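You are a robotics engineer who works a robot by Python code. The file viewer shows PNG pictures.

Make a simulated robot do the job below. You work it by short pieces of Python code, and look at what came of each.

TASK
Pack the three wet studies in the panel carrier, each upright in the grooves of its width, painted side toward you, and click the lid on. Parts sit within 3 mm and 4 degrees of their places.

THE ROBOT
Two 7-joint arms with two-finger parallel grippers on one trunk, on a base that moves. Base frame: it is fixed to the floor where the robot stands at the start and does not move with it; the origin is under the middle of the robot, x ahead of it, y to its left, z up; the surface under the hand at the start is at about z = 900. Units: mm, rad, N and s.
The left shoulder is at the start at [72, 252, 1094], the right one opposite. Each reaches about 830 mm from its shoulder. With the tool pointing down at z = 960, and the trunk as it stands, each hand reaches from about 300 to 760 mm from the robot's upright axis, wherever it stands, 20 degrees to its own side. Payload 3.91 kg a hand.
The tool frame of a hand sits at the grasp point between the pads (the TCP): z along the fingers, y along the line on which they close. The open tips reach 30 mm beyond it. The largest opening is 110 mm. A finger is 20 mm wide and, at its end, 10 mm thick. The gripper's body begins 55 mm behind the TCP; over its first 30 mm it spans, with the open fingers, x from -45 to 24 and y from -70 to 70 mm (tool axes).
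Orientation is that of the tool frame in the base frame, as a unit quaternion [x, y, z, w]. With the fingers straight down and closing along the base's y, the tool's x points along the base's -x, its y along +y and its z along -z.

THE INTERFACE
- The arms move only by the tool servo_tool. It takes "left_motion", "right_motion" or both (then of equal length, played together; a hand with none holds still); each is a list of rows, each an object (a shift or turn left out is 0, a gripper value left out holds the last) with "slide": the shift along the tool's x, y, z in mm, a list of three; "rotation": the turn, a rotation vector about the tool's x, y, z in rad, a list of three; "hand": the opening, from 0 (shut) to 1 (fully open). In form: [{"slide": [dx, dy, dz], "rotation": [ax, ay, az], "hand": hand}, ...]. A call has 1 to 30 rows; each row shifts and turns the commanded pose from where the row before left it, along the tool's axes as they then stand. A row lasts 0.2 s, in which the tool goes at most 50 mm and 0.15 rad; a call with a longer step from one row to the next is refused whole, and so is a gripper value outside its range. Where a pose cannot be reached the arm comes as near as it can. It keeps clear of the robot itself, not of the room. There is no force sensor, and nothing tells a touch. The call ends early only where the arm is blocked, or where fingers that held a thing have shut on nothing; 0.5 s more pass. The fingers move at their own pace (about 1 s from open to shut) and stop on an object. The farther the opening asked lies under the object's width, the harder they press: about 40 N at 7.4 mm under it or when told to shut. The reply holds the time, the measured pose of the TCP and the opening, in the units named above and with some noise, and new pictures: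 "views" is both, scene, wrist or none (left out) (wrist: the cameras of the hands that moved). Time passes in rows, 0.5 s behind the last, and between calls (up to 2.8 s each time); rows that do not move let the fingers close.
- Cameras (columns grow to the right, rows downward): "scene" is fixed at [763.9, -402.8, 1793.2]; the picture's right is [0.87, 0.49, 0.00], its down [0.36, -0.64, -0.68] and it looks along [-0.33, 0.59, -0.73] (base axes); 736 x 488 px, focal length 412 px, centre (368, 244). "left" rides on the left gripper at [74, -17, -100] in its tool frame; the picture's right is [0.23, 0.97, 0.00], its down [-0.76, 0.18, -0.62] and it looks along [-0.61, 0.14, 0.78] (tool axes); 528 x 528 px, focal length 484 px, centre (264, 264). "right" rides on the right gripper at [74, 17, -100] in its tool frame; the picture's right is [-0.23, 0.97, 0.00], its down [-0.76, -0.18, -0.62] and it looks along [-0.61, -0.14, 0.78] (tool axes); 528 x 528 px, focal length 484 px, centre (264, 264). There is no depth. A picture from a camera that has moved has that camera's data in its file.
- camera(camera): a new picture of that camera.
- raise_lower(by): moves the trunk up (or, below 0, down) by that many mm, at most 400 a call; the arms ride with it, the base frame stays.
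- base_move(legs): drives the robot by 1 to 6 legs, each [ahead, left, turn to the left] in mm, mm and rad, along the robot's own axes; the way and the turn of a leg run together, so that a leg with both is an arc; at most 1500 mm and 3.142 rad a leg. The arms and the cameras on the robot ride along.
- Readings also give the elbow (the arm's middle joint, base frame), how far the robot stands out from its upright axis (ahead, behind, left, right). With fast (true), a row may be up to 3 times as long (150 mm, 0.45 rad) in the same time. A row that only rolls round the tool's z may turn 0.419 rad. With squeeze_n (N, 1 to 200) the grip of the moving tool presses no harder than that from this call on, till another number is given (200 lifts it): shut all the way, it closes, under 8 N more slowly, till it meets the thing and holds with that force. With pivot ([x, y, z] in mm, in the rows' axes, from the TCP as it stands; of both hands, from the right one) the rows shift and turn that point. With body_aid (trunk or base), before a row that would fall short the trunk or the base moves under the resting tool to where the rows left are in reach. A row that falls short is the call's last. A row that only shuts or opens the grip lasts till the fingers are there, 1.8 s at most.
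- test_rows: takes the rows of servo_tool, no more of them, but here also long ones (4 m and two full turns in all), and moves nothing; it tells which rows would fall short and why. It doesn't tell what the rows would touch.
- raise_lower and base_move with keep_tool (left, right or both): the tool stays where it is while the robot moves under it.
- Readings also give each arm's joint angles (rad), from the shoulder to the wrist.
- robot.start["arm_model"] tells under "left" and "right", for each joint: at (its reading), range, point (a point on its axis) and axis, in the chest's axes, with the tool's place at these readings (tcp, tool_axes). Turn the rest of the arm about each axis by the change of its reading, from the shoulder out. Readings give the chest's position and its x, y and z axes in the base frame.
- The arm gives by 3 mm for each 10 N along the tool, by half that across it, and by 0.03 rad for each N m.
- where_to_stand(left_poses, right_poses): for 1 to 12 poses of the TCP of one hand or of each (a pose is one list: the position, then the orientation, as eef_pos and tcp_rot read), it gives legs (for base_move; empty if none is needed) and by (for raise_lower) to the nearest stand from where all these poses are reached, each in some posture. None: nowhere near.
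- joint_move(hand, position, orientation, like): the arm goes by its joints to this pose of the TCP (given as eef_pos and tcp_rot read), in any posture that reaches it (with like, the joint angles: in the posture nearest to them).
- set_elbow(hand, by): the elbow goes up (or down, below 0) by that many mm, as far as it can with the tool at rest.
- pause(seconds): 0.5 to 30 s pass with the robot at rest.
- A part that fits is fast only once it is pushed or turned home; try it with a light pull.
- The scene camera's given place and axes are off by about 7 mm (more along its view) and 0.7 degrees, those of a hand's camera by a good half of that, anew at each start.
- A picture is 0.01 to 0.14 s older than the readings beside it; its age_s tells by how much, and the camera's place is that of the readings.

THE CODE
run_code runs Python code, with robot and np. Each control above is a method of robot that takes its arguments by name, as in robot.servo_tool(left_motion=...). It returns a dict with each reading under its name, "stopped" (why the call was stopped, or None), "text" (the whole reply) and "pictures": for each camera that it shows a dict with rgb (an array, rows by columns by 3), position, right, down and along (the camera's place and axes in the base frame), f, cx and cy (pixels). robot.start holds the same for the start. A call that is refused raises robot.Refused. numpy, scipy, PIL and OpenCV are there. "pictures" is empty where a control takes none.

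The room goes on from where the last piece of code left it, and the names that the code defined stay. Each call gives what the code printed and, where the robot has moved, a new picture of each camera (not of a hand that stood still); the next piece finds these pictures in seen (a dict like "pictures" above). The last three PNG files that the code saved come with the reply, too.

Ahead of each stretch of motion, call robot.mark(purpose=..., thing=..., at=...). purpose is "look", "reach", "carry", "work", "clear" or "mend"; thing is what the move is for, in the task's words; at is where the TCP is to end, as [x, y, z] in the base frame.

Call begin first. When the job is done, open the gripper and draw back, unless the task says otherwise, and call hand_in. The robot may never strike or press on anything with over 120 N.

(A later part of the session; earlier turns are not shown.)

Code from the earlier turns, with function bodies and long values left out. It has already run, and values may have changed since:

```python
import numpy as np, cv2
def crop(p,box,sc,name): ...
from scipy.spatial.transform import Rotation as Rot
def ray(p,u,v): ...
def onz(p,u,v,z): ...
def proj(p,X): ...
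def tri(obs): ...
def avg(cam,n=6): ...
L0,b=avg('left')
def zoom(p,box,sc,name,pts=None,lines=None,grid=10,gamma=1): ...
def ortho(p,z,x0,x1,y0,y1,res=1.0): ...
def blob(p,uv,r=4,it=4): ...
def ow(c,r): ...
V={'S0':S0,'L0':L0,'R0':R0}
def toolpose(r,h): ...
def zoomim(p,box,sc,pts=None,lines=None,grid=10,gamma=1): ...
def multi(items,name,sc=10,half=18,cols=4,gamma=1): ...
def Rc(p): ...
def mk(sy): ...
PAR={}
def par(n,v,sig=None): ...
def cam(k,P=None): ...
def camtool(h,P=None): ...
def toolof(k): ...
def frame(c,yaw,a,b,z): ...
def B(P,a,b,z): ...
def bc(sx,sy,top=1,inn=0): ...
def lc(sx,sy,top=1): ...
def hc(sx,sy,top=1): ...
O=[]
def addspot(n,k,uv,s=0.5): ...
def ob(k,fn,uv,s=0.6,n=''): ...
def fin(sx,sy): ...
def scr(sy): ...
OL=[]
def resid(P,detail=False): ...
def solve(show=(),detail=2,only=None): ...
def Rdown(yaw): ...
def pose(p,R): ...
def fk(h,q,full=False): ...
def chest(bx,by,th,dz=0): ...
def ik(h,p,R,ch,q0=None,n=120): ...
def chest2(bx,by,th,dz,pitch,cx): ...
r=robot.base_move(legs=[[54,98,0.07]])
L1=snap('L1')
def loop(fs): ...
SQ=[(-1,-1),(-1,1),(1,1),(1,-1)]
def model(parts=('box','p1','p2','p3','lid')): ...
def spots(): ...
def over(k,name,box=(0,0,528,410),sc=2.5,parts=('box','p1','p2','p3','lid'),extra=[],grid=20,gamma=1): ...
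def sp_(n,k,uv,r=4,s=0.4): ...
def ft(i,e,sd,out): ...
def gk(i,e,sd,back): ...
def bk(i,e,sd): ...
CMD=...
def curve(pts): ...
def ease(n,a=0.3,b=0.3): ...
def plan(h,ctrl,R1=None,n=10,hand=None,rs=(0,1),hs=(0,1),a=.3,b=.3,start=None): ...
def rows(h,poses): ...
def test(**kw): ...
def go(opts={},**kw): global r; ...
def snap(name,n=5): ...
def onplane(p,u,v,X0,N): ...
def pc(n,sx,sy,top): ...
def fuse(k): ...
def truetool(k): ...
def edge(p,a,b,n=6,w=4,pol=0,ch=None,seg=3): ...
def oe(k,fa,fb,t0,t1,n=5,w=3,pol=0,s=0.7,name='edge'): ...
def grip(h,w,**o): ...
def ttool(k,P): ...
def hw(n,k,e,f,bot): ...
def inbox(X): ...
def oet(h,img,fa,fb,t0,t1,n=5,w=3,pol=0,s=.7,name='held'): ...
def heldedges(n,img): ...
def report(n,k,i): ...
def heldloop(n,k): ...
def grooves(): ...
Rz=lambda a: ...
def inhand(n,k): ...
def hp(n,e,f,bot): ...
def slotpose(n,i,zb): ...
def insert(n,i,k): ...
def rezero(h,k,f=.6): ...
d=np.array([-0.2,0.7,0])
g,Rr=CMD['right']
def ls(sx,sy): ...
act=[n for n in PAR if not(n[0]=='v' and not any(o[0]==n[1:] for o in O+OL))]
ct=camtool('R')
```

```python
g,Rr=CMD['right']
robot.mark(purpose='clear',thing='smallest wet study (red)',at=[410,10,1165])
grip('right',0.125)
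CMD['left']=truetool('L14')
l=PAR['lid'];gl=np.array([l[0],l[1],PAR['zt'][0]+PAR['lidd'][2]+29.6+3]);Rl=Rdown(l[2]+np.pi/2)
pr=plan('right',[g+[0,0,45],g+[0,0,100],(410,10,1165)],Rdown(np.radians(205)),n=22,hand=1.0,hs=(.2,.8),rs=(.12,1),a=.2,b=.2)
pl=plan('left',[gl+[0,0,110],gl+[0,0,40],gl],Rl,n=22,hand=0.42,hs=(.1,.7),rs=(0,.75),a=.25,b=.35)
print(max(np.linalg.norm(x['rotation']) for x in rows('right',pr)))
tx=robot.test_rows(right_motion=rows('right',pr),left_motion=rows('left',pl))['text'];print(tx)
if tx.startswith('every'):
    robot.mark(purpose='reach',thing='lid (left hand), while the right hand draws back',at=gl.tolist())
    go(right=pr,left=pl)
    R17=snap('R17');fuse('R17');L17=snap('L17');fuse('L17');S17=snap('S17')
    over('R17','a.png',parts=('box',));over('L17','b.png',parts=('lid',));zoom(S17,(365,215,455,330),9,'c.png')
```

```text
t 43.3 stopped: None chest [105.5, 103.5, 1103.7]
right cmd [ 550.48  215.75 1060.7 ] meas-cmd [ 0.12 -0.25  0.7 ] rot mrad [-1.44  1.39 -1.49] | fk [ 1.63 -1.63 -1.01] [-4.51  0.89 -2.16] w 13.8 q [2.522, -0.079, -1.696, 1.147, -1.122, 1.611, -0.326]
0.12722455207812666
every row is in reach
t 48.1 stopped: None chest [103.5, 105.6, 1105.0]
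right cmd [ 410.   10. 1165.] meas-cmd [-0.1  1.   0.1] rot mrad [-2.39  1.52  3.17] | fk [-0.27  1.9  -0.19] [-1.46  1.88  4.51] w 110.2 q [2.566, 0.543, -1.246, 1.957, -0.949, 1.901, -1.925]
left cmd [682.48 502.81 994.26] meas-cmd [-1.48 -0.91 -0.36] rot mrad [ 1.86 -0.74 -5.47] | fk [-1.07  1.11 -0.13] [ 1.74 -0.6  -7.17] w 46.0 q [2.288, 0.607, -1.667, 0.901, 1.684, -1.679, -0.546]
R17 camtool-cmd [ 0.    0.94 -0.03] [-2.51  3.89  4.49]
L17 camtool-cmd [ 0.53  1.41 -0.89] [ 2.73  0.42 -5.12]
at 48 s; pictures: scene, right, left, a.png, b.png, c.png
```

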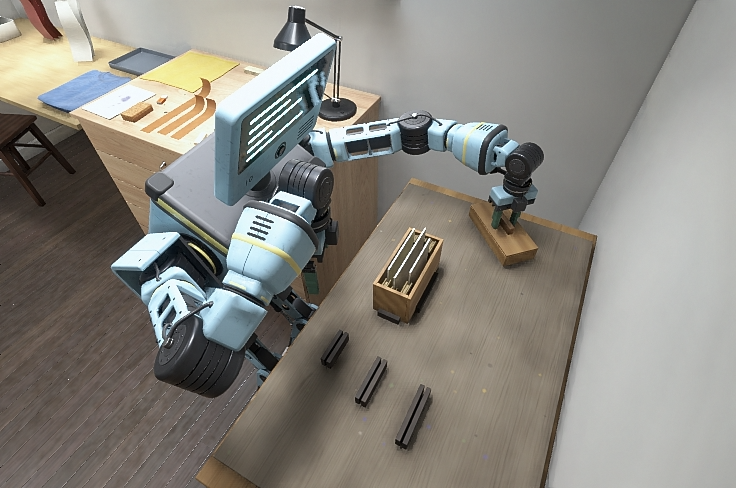

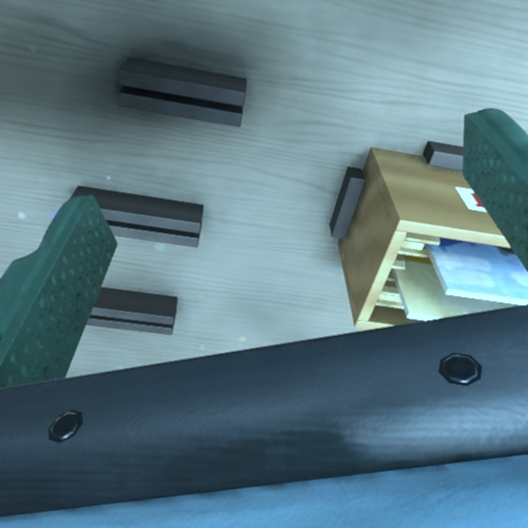

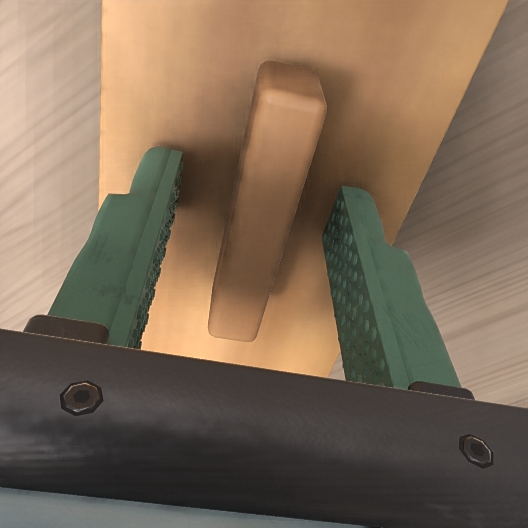

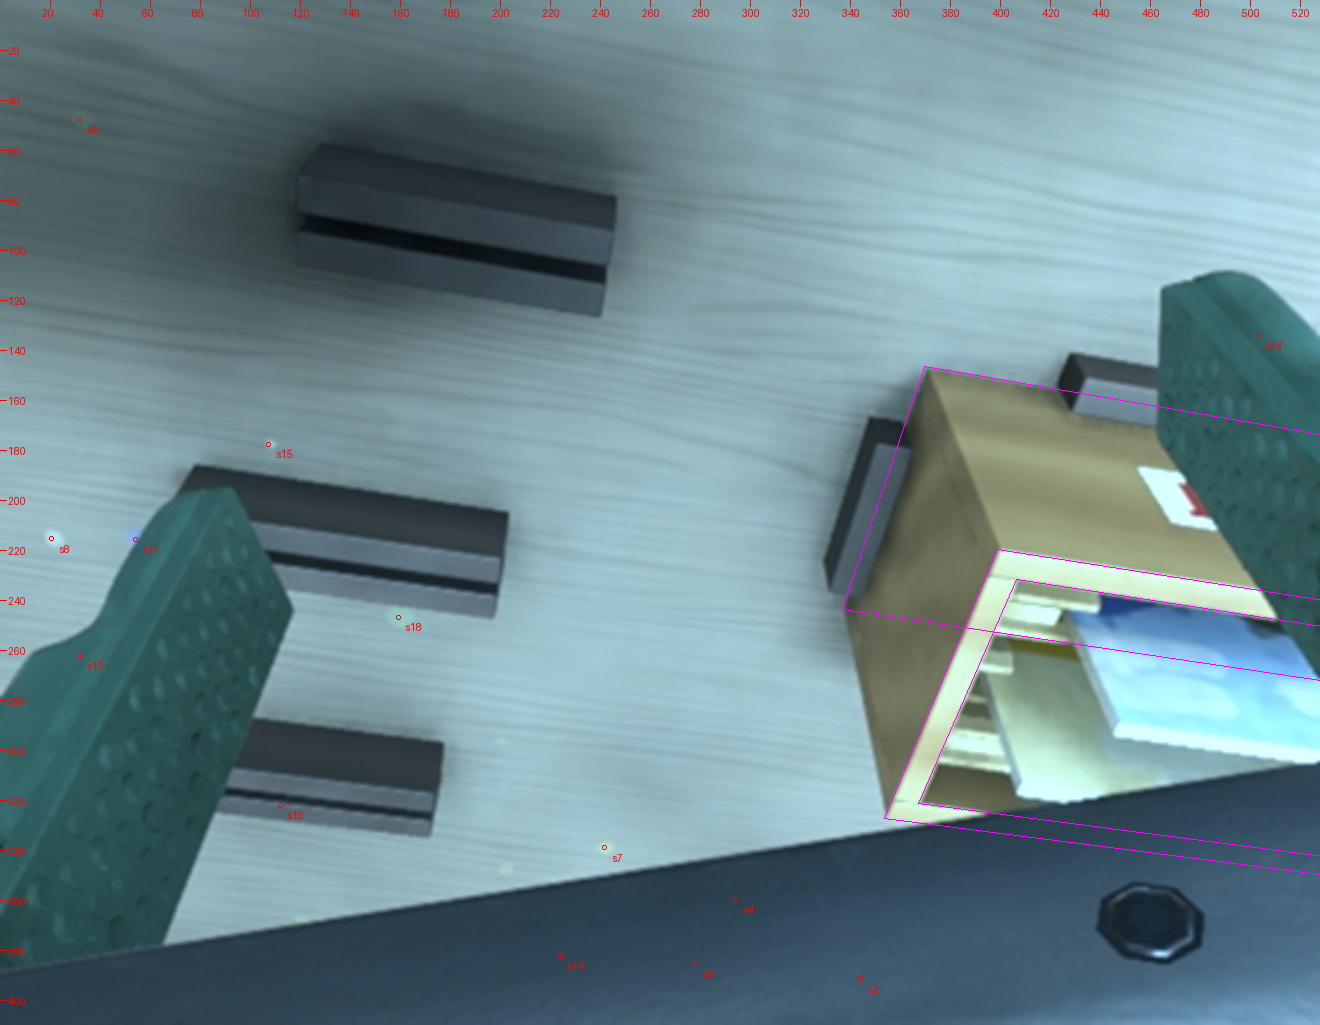

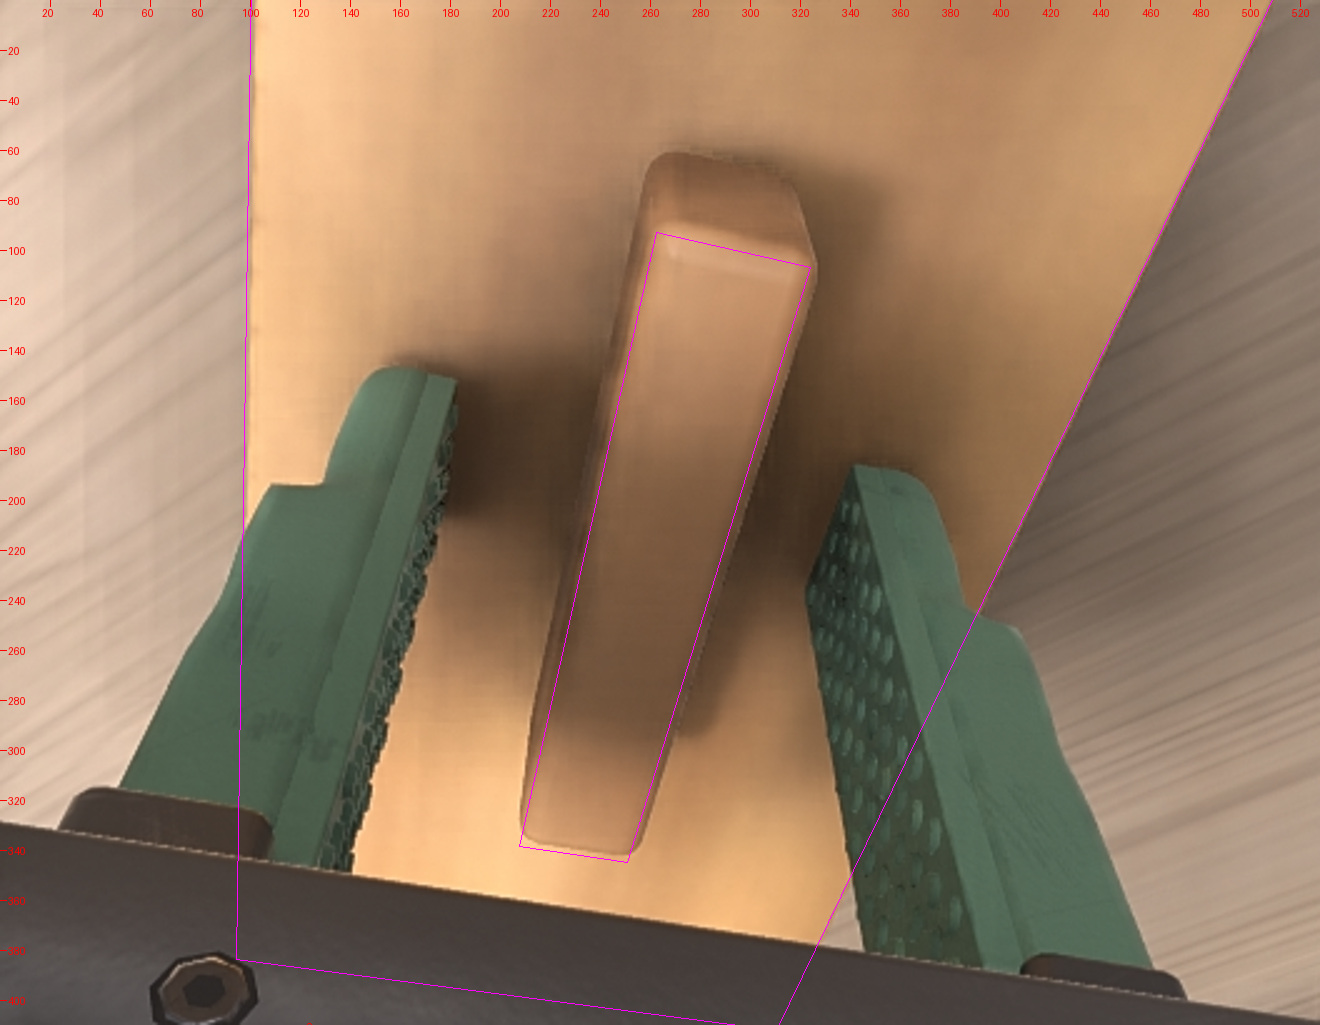

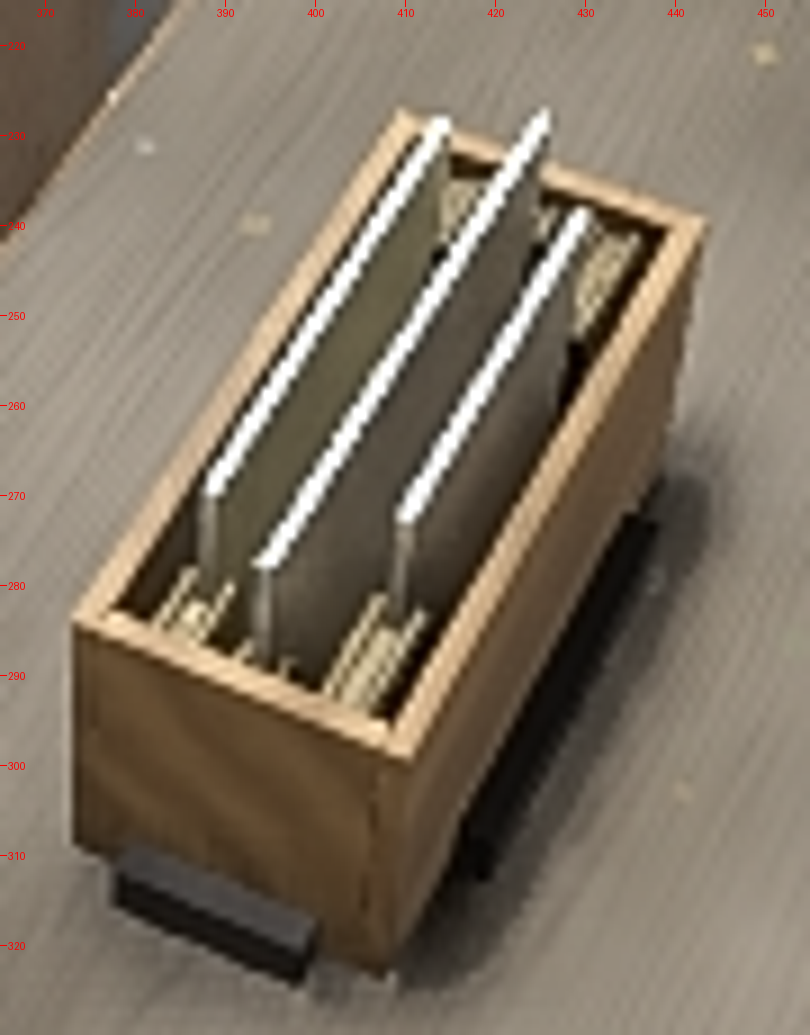

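```python
oe('L17',lc(-1,1),lc(-1,-1),.31,.5,n=6,w=3,pol=1);oe('L17',lc(1,1),lc(1,-1),.22,.52,n=6,pol=-1)
OL.append(('L17',lc(1,1),lc(1,-1),edge(L17,(335,361),(329,373),2,3),.7,'lid'))
OL.append(('L17',hc(-1,1,0),hc(1,1,0),edge(L17,(275,61),(305,67.5),3,3),1.5,'handle'))
OL.append(('L17',hc(-1,-1),hc(1,-1),edge(L17,(218,336.5),(245,341),3,3)+[0,3],1.5,'handle'))
for n,uv,rr in [('s8',(21,215.5),6),('s15',(108,177.7),4),('s7',(241.5,339),5),('s9',(32.5,47.5),5)]: sp_(n,'R17',uv,rr)
oe('R17',bc(-1,-1),bc(-1,1),.02,.28);oe('R17',bc(-1,-1),bc(1,-1),.1,.9);oe('R17',bc(-1,-1,1,1),bc(-1,1,1,1),.13,.28,n=3);oe('R17',bc(-1,-1,0),bc(-1,1,0),.03,.15,n=3);oe('R17',bc(1,-1,0),bc(1,-1),.4,.9,n=3)
solve(['lid'],only=['vL17','vR17','lid'])
t,R=truetool('L17');print(t-CMD['left'][0],1000*Rot.from_matrix(R@CMD['left'][1].T).as_rotvec())
for a in SQ: print(a,R.T@(lc(*a)(PAR)-t))
c0=R.T@(lc(0,0)(PAR)-t);rv=Rot.from_matrix(R.T@Rdown(PAR['lid'][2]+np.pi/2)).as_rotvec();print(c0,rv*1000)
par('hl',[c0[0],0,c0[2],0,rv[1],0],[.5,.5,.7,.01,.003,.01])
seat=[[B(PAR,PAR['ga'][i]+f*2,e*w,137.6) for f,e in SQ+SQ[:1]] for i,w in enumerate((75,90,60))]
over('S17','a.png',(375,215,450,295),12,parts=(),extra=seat,grid=10)
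over('R17','b.png',(345,210,528,335),6,parts=(),extra=seat,grid=10,gamma=2)
```

```text
L17 edge [1.85 1.91 1.86 2.29 1.74 1.84]
L17 edge [ 0.03 -0.02  0.52  0.59  0.93  0.65]
check s9 R17 (32.5, 47.5) [32.68 47.45] 14
R17 edge [0.19 0.25 0.3  0.28 0.34]
R17 edge [0.74 0.75 0.67 0.67 0.56]
R17 edge [-0.32 -0.14 -0.03]
R17 edge [-0.36 -0.37 -0.44]
R17 edge [0.94 0.94 0.93]
cost 105.93757221150707 1011 15
R1 pan [302.5 339.7] [0.06 1.22]
R7 pan [ 23.  190.3] [ 0.86 -1.88]
R4 edge [-2.1   0.11  0.29  0.11]
R14 edge [1.36 1.65 1.14]
L17 handle [-0.2  -0.59 -4.41]
lid [682.478 502.828   0.807] +- [0.142 0.122 0.001]
[-0.79  0.18 -0.07] [ 2.09 -0.19 -6.1 ]
(-1, -1) [-105.37  -46.67   32.31]
(-1, 1) [103.33 -47.94  32.58]
(1, 1) [103.92  47.43  32.74]
(1, -1) [-104.79   48.7    32.47]
[-0.73  0.38 32.53] [ 1.65 -1.31 -6.1 ]
at 48 s; pictures: a.png, b.png
```

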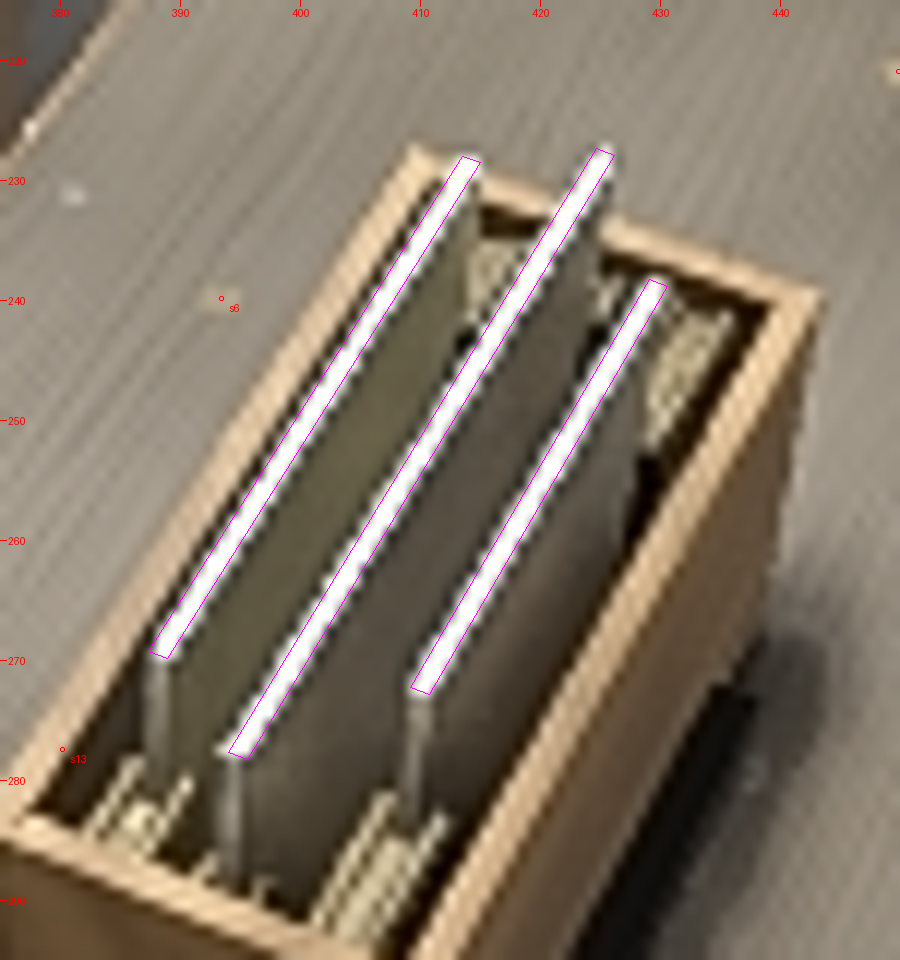

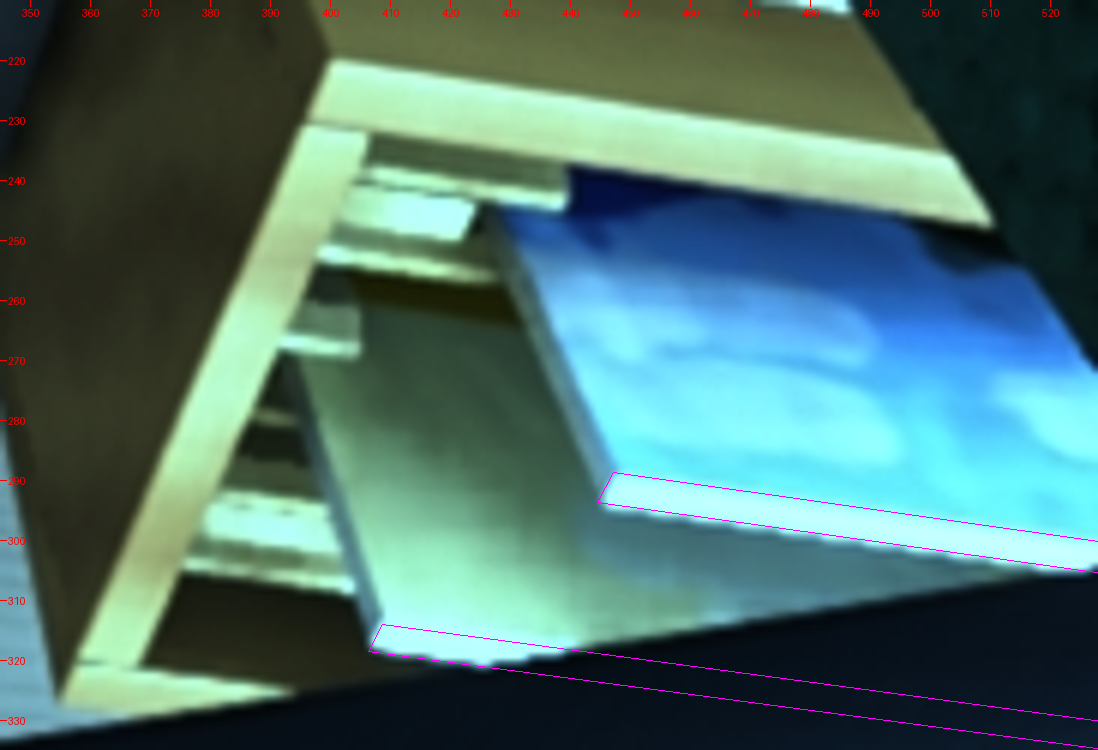

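```python
rezero('left','L17',.5)
g=CMD['left'][0];tl=B(PAR,0,0.7,146+83);Rb=Rdown(PAR['box'][2]+np.pi/2)
mk_=lambda:plan('left',[g+[0,0,45],g+[-25,-35,175],np.r_[tl[:2],1178],tl],Rb,n=20,a=.3,b=.4,rs=(.12,.85))
ps=mk_();tx=robot.test_rows(left_motion=rows('left',ps))['text'];print(tx);print(np.array([q[0] for q in ps]).round().tolist())
if tx.startswith('every'):
    grip('left',0.0)
    if 10<r['left_width']<20:
        robot.mark(purpose='carry',thing='lid onto the panel carrier',at=[tl[0],tl[1],1091])
        go(left=mk_())
        R18=snap('R18');fuse('R18');L18=snap('L18');fuse('L18');S18=snap('S18')
        over('R18','a.png',(330,190,528,345),6,parts=('box',));over('L18','b.png',parts=('box',));zoom(S18,(365,190,465,330),8,'c.png')
```

```text
every row is in reach
[[682.0, 503.0, 997.0], [682.0, 503.0, 1006.0], [681.0, 502.0, 1020.0], [679.0, 499.0, 1041.0], [676.0, 494.0, 1066.0], [671.0, 487.0, 1097.0], [662.0, 474.0, 1128.0], [649.0, 449.0, 1149.0], [633.0, 421.0, 1162.0], [617.0, 390.0, 1169.0], [601.0, 359.0, 1173.0], [585.0, 328.0, 1174.0], [570.0, 299.0, 1174.0], [557.0, 274.0, 1172.0], [546.0, 252.0, 1169.0], [537.0, 235.0, 1164.0], [531.0, 223.0, 1157.0], [527.0, 217.0, 1149.0], [526.0, 215.0, 1142.0], [526.0, 215.0, 1140.0]]
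t 48.9 stopped: None chest [103.6, 105.6, 1105.0]
left cmd [682.08 502.9  994.22] meas-cmd [-1.08 -1.   -0.42] rot mrad [-0.3   1.95 -2.42] | fk [-0.45  1.6  -0.09] [ 0.38 -0.6  -2.12] w 15.5 q [2.288, 0.607, -1.667, 0.899, 1.684, -1.679, -0.546]
t 53.3 stopped: None chest [103.7, 105.6, 1104.8]
left cmd [ 526.32  215.09 1140.3 ] meas-cmd [-0.32  0.11 -0.7 ] rot mrad [ 7.14 -4.13  2.51] | fk [-1.15  0.63 -0.59] [ 7.49 -4.32  1.21] w 15.5 q [2.601, 0.382, -1.548, 1.534, 2.032, -1.794, -0.398]
R18 camtool-cmd [0.4  1.3  0.35] [-2.75  4.2   2.98]
L18 camtool-cmd [-0.98 -1.14 -1.7 ] [10.38 -2.34  1.34]
at 53 s; pictures: scene, left, a.png, b.png, c.png
```

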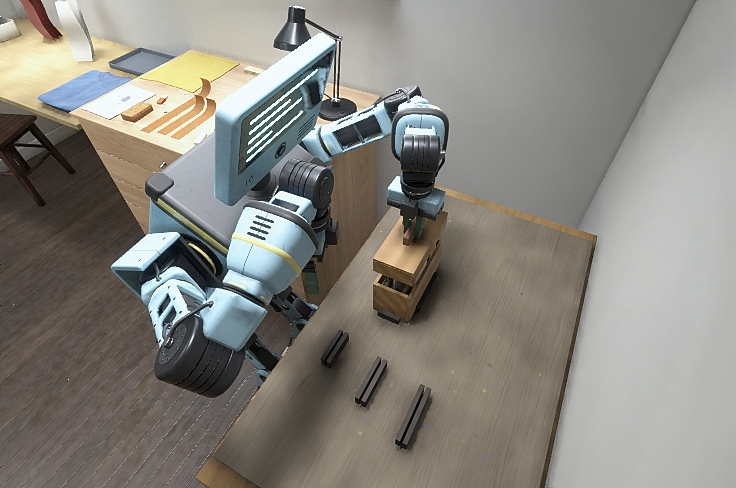

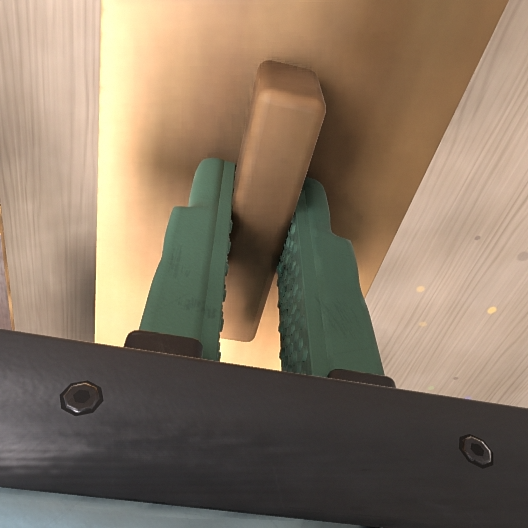

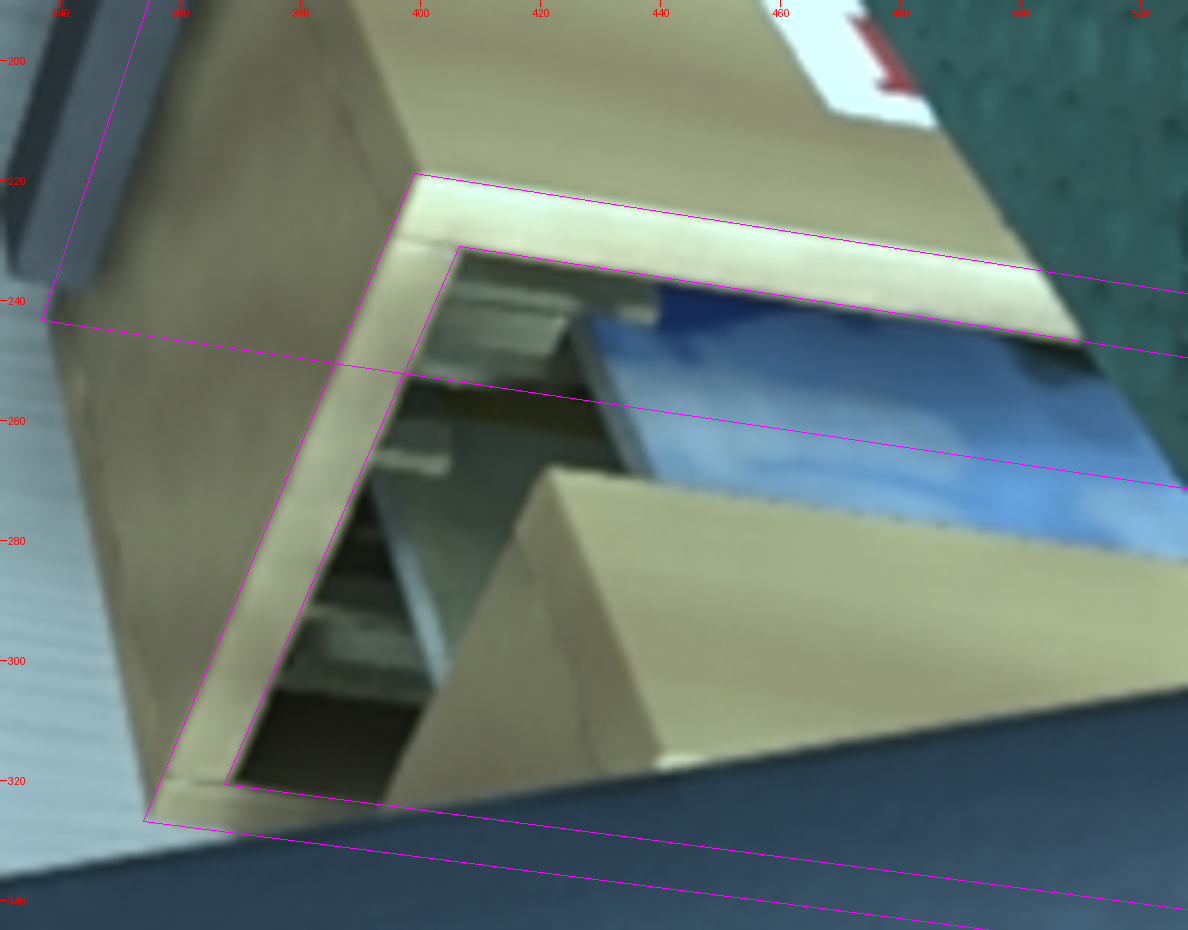

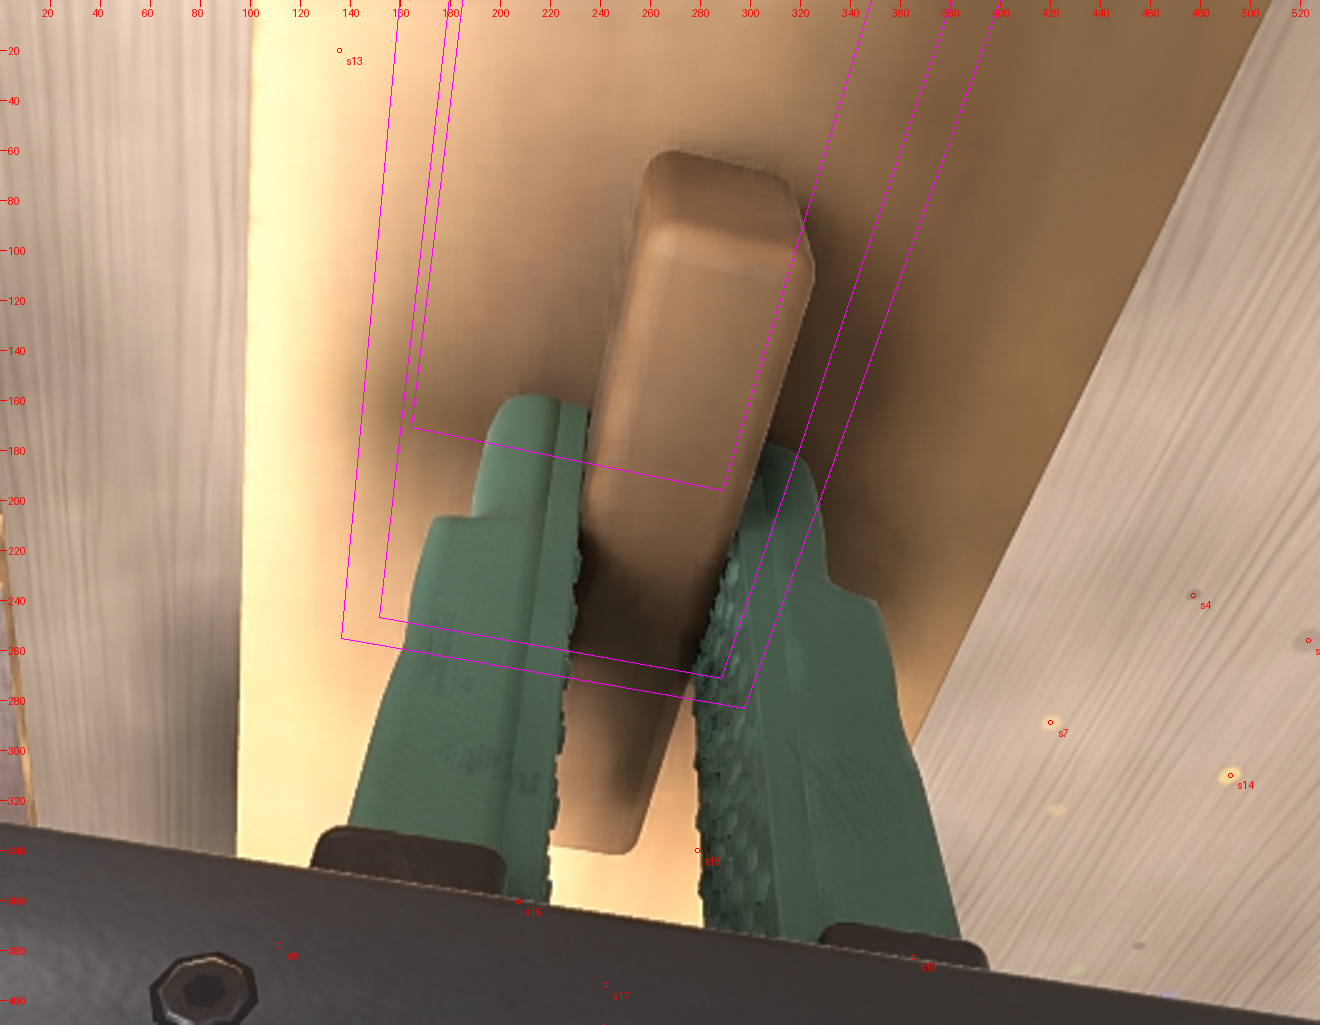

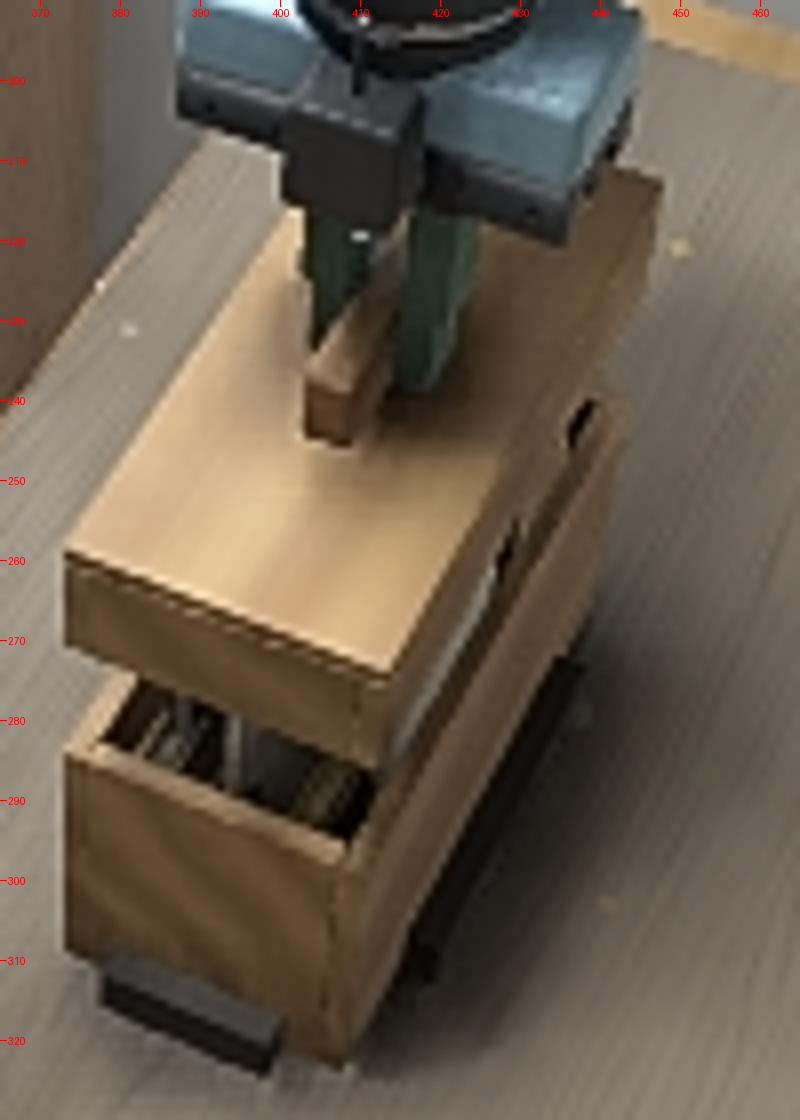

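```python
# lid point in tool frame: sx across (base +x), sy along (base +y); lev 0 top, 1 skirt bottom
def lp(sx,sy,lev): return lambda P:P['hl'][:3]+Rot.from_rotvec(P['hl'][3:]).apply([sy*P['boxd'][1],sx*P['boxd'][0],lev*(P['lidd'][2]-P['sk'][0])])
def lw(k,sx,sy,lev):
    g=lp(sx,sy,lev)
    def fn(P):
        t,R=ttool(k,P);return t+R@g(P)
    return fn
oet('L',L18,lp(-1,1,0),lp(-1,-1,0),.31,.82,n=6,pol=1);oet('L',L18,lp(1,1,0),lp(1,-1,0),.22,.6,n=6,pol=1)
for n,uv,rr in [('s4',(477.5,238),5),('s7',(420.3,289),6),('s14',(491.7,310),7)]: sp_(n,'L18',uv,rr)
def boxR(k,inner=True):
    for n,uv,rr in [('s8',(21,215.5),6),('s15',(108,177.7),4),('s7',(241.5,339),5)]: sp_(n,k,uv,rr)
    oe(k,bc(-1,-1,0),bc(-1,1,0),.03,.15,n=3);oe(k,bc(1,-1,0),bc(1,-1),.4,.9,n=3)
    if inner: oe(k,bc(-1,-1),bc(-1,1),.02,.28);oe(k,bc(-1,-1),bc(1,-1),.1,.9)
boxR('R18');oe('R18',bc(-1,-1,1,1),bc(-1,1,1,1),.13,.28,n=3)
def lreport(k):
    for a in SQ: print(a,inbox(lw(k,*a,1)(PAR))-[a[0]*PAR['boxd'][0],a[1]*PAR['boxd'][1],PAR['boxd'][2]])
    t,R=truetool(k);print('tool-cmd',t-V[k]['cmd'][0],1000*Rot.from_matrix(R@V[k]['cmd'][1].T).as_rotvec())
solve(['hl'],only=['vL18','vR18','hl'],detail=4);lreport('L18')
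oe('R18',lw('L18',-1,-1,1),lw('L18',-1,1,1),.02,.25,name='lidfront');oe('R18',lw('L18',-1,-1,1),lw('L18',1,-1,1),.05,.42,name='lidend');oe('R18',lw('L18',-1,-1,1),lw('L18',-1,-1,0),.15,.75,n=3,name='lidvert')
solve(['hl','sk'],only=['vL18','vR18','hl','sk'],detail=4);lreport('L18')
def lidloops(k): return [loop([lw(k,*a,l) for a in SQ]) for l in (0,1)]
over('R18','a.png',(330,190,528,345),6,parts=('box',),extra=lidloops('L18'));over('S18','c.png',(365,190,465,330),8,parts=(),extra=lidloops('L18'))
```

```text
tL held [101.15  17.22] [ 94.43 320.78] [0.13 0.18 0.18 0.1  0.3  0.55]
tL held [494.9  31.5] [377.32 272.64] [-0.92 -0.69 -0.52 -0.29 -0.15  0.36]
R18 edge [-0.23 -0.27 -0.28]
R18 edge [0.8  0.88 0.93]
R18 edge [0.24 0.33 0.31 0.33 0.38]
R18 edge [0.81 0.58 0.45 0.35 0.42]
R18 edge [-0.19 -0.15  0.09]
cost 108.37835455434312 1072 18
hl [-0.728  0.03  32.68   0.    -0.002 -0.002] +- [0.5   0.159 0.225 0.009 0.003 0.002]
(-1, -1) [-0.18  0.2  47.32]
(-1, 1) [-1.    0.2  48.57]
(1, 1) [-1.    0.57 48.9 ]
(1, -1) [-0.18  0.57 47.66]
tool-cmd [-0.89 -0.14 -0.99] [ 8.32 -3.52  1.68]
R18 lidfront [-0.45 -0.86 -0.78 -0.69 -0.73]
R18 lidend [ 1.11  1.25 -1.62  0.82  0.89]
R18 lidvert [1.15 1.37 1.38]
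cost 114.79177086257121 1085 19
hl [-0.545  0.047 32.649  0.002 -0.003 -0.002] +- [0.392 0.142 0.2   0.008 0.003 0.002]
sk [7.667] +- [0.402]
(-1, -1) [-0.32  0.56 47.82]
(-1, 1) [-0.93  0.55 48.94]
(1, 1) [-0.93  0.83 49.13]
(1, -1) [-0.32  0.84 48.02]
tool-cmd [-0.88  0.02 -0.84] [ 8.31 -3.38  1.33]
at 53 s; pictures: a.png, c.png
```

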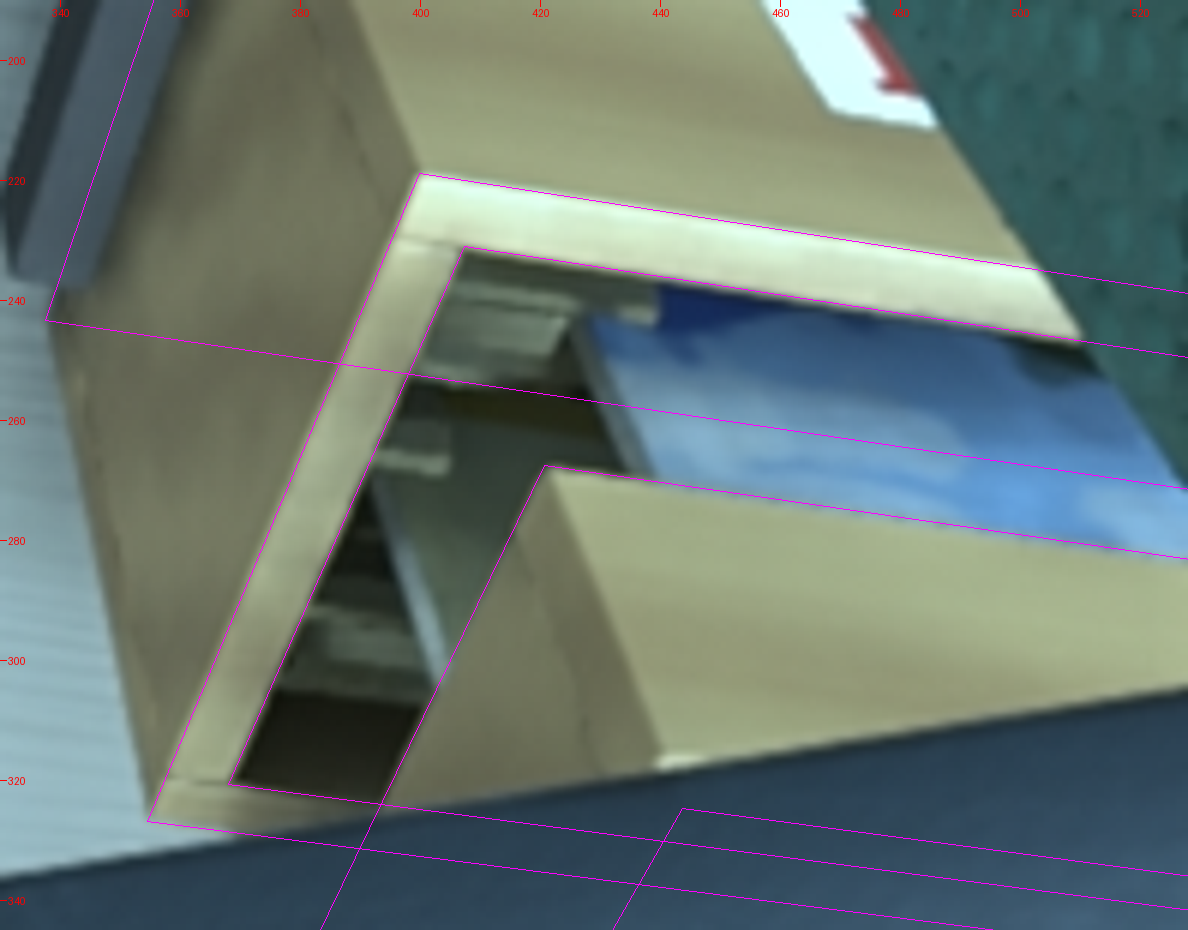

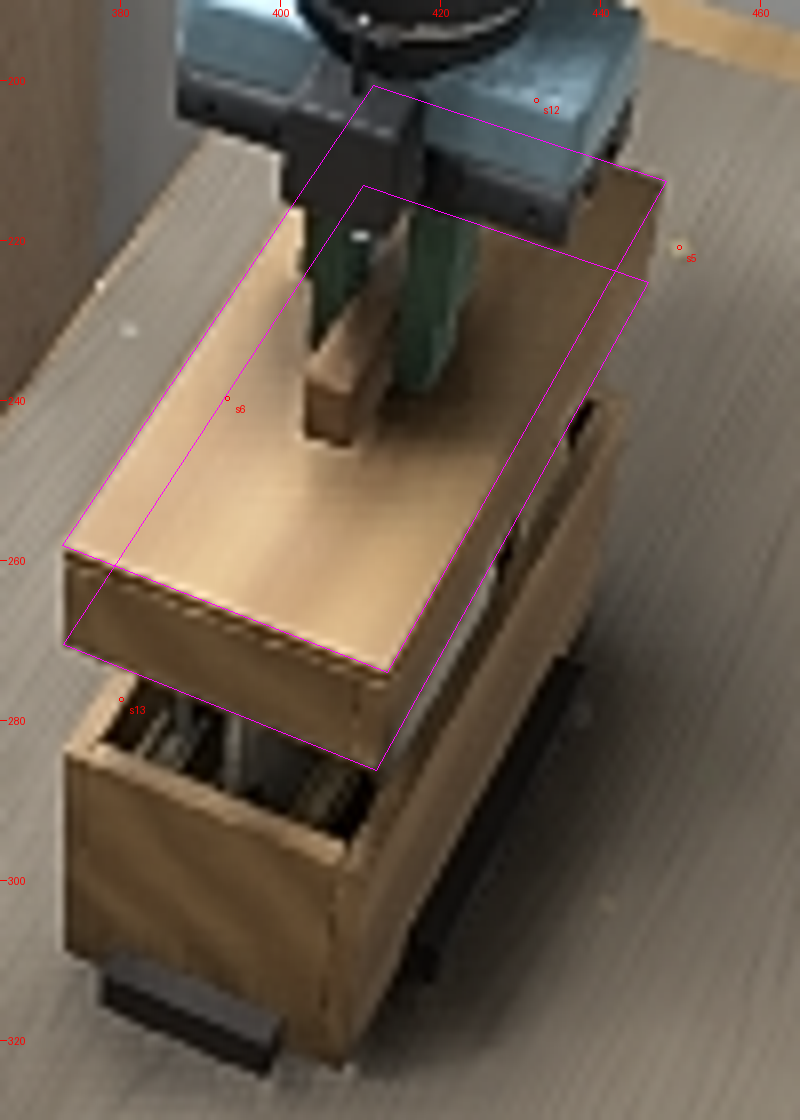

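```python
def lidpose(gap):
    Rlid=Rdown(PAR['box'][2]+np.pi/2);top=B(PAR,0,0,PAR['boxd'][2]+gap+PAR['lidd'][2]-PAR['sk'][0]);h=PAR['hl']
    R=Rlid@Rot.from_rotvec(h[3:]).as_matrix().T;return top-R@h[:3],R
rezero('left','L18',.85)
t1,R1_=lidpose(11)
go(left=plan('left',[lidpose(44)[0],t1],R1_,n=7,a=.35,b=.45,rs=(0,.3)))
R19=snap('R19');fuse('R19');L19=snap('L19');fuse('L19');S19=snap('S19')
def Lspots(k):
    for n,rr in [('s4',5),('s7',6),('s14',7)]:
        uv=proj(cam(k),np.r_[PAR[n],PAR['zt']])
        if uv[0]<518: sp_(n,k,uv,rr)
Lspots('L19')
for n,uv,rr in [('s8',(21,215.5),6),('s15',(108,177.7),4),('s7',(241.5,339),5)]: sp_(n,'R19',uv,rr)
oe('R19',bc(-1,-1,0),bc(-1,1,0),.03,.15,n=3);oe('R19',bc(1,-1,0),bc(1,-1),.4,.9,n=3);oe('R19',bc(-1,-1),bc(-1,1),.02,.28)
solve(only=['vL19','vR19'],detail=4);lreport('L19')
over('R19','a.png',(330,190,528,345),6,parts=('box',),extra=lidloops('L19'));zoom(R19,(340,200,470,335),8,'b.png');over('S19','c.png',(365,190,465,330),8,parts=(),extra=lidloops('L19'))
```

```text
t 55.0 stopped: None chest [103.7, 105.7, 1104.8]
left cmd [ 526.23  214.83 1101.98] meas-cmd [-0.13  0.17  0.32] rot mrad [-2.87 -1.28 -1.55] | fk [-0.57  0.55 -1.06] [-4.84  0.21 -1.3 ] w 15.5 q [2.534, 0.41, -1.56, 1.614, 1.983, -1.731, -0.37]
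R19 camtool-cmd [0.41 1.3  0.46] [-2.63  4.1   2.79]
L19 camtool-cmd [ 0.08 -0.34 -2.13] [-1.75 -0.2  -3.51]
R19 edge [-0.46 -0.41 -0.46]
R19 edge [0.77 0.84 0.91]
R19 edge [-1.94 -1.8  -2.1  -2.1  -1.58]
cost 121.87661737837264 1120 12
(-1, -1) [-0.26  0.2  10.29]
(-1, 1) [0.1  0.2  9.69]
(1, 1) [0.1  0.04 9.73]
(1, -1) [-0.26  0.04 10.33]
tool-cmd [-0.12  0.33 -0.99] [-2.84 -0.53 -1.72]
at 55 s; pictures: scene, left, a.png, b.png, c.png
```

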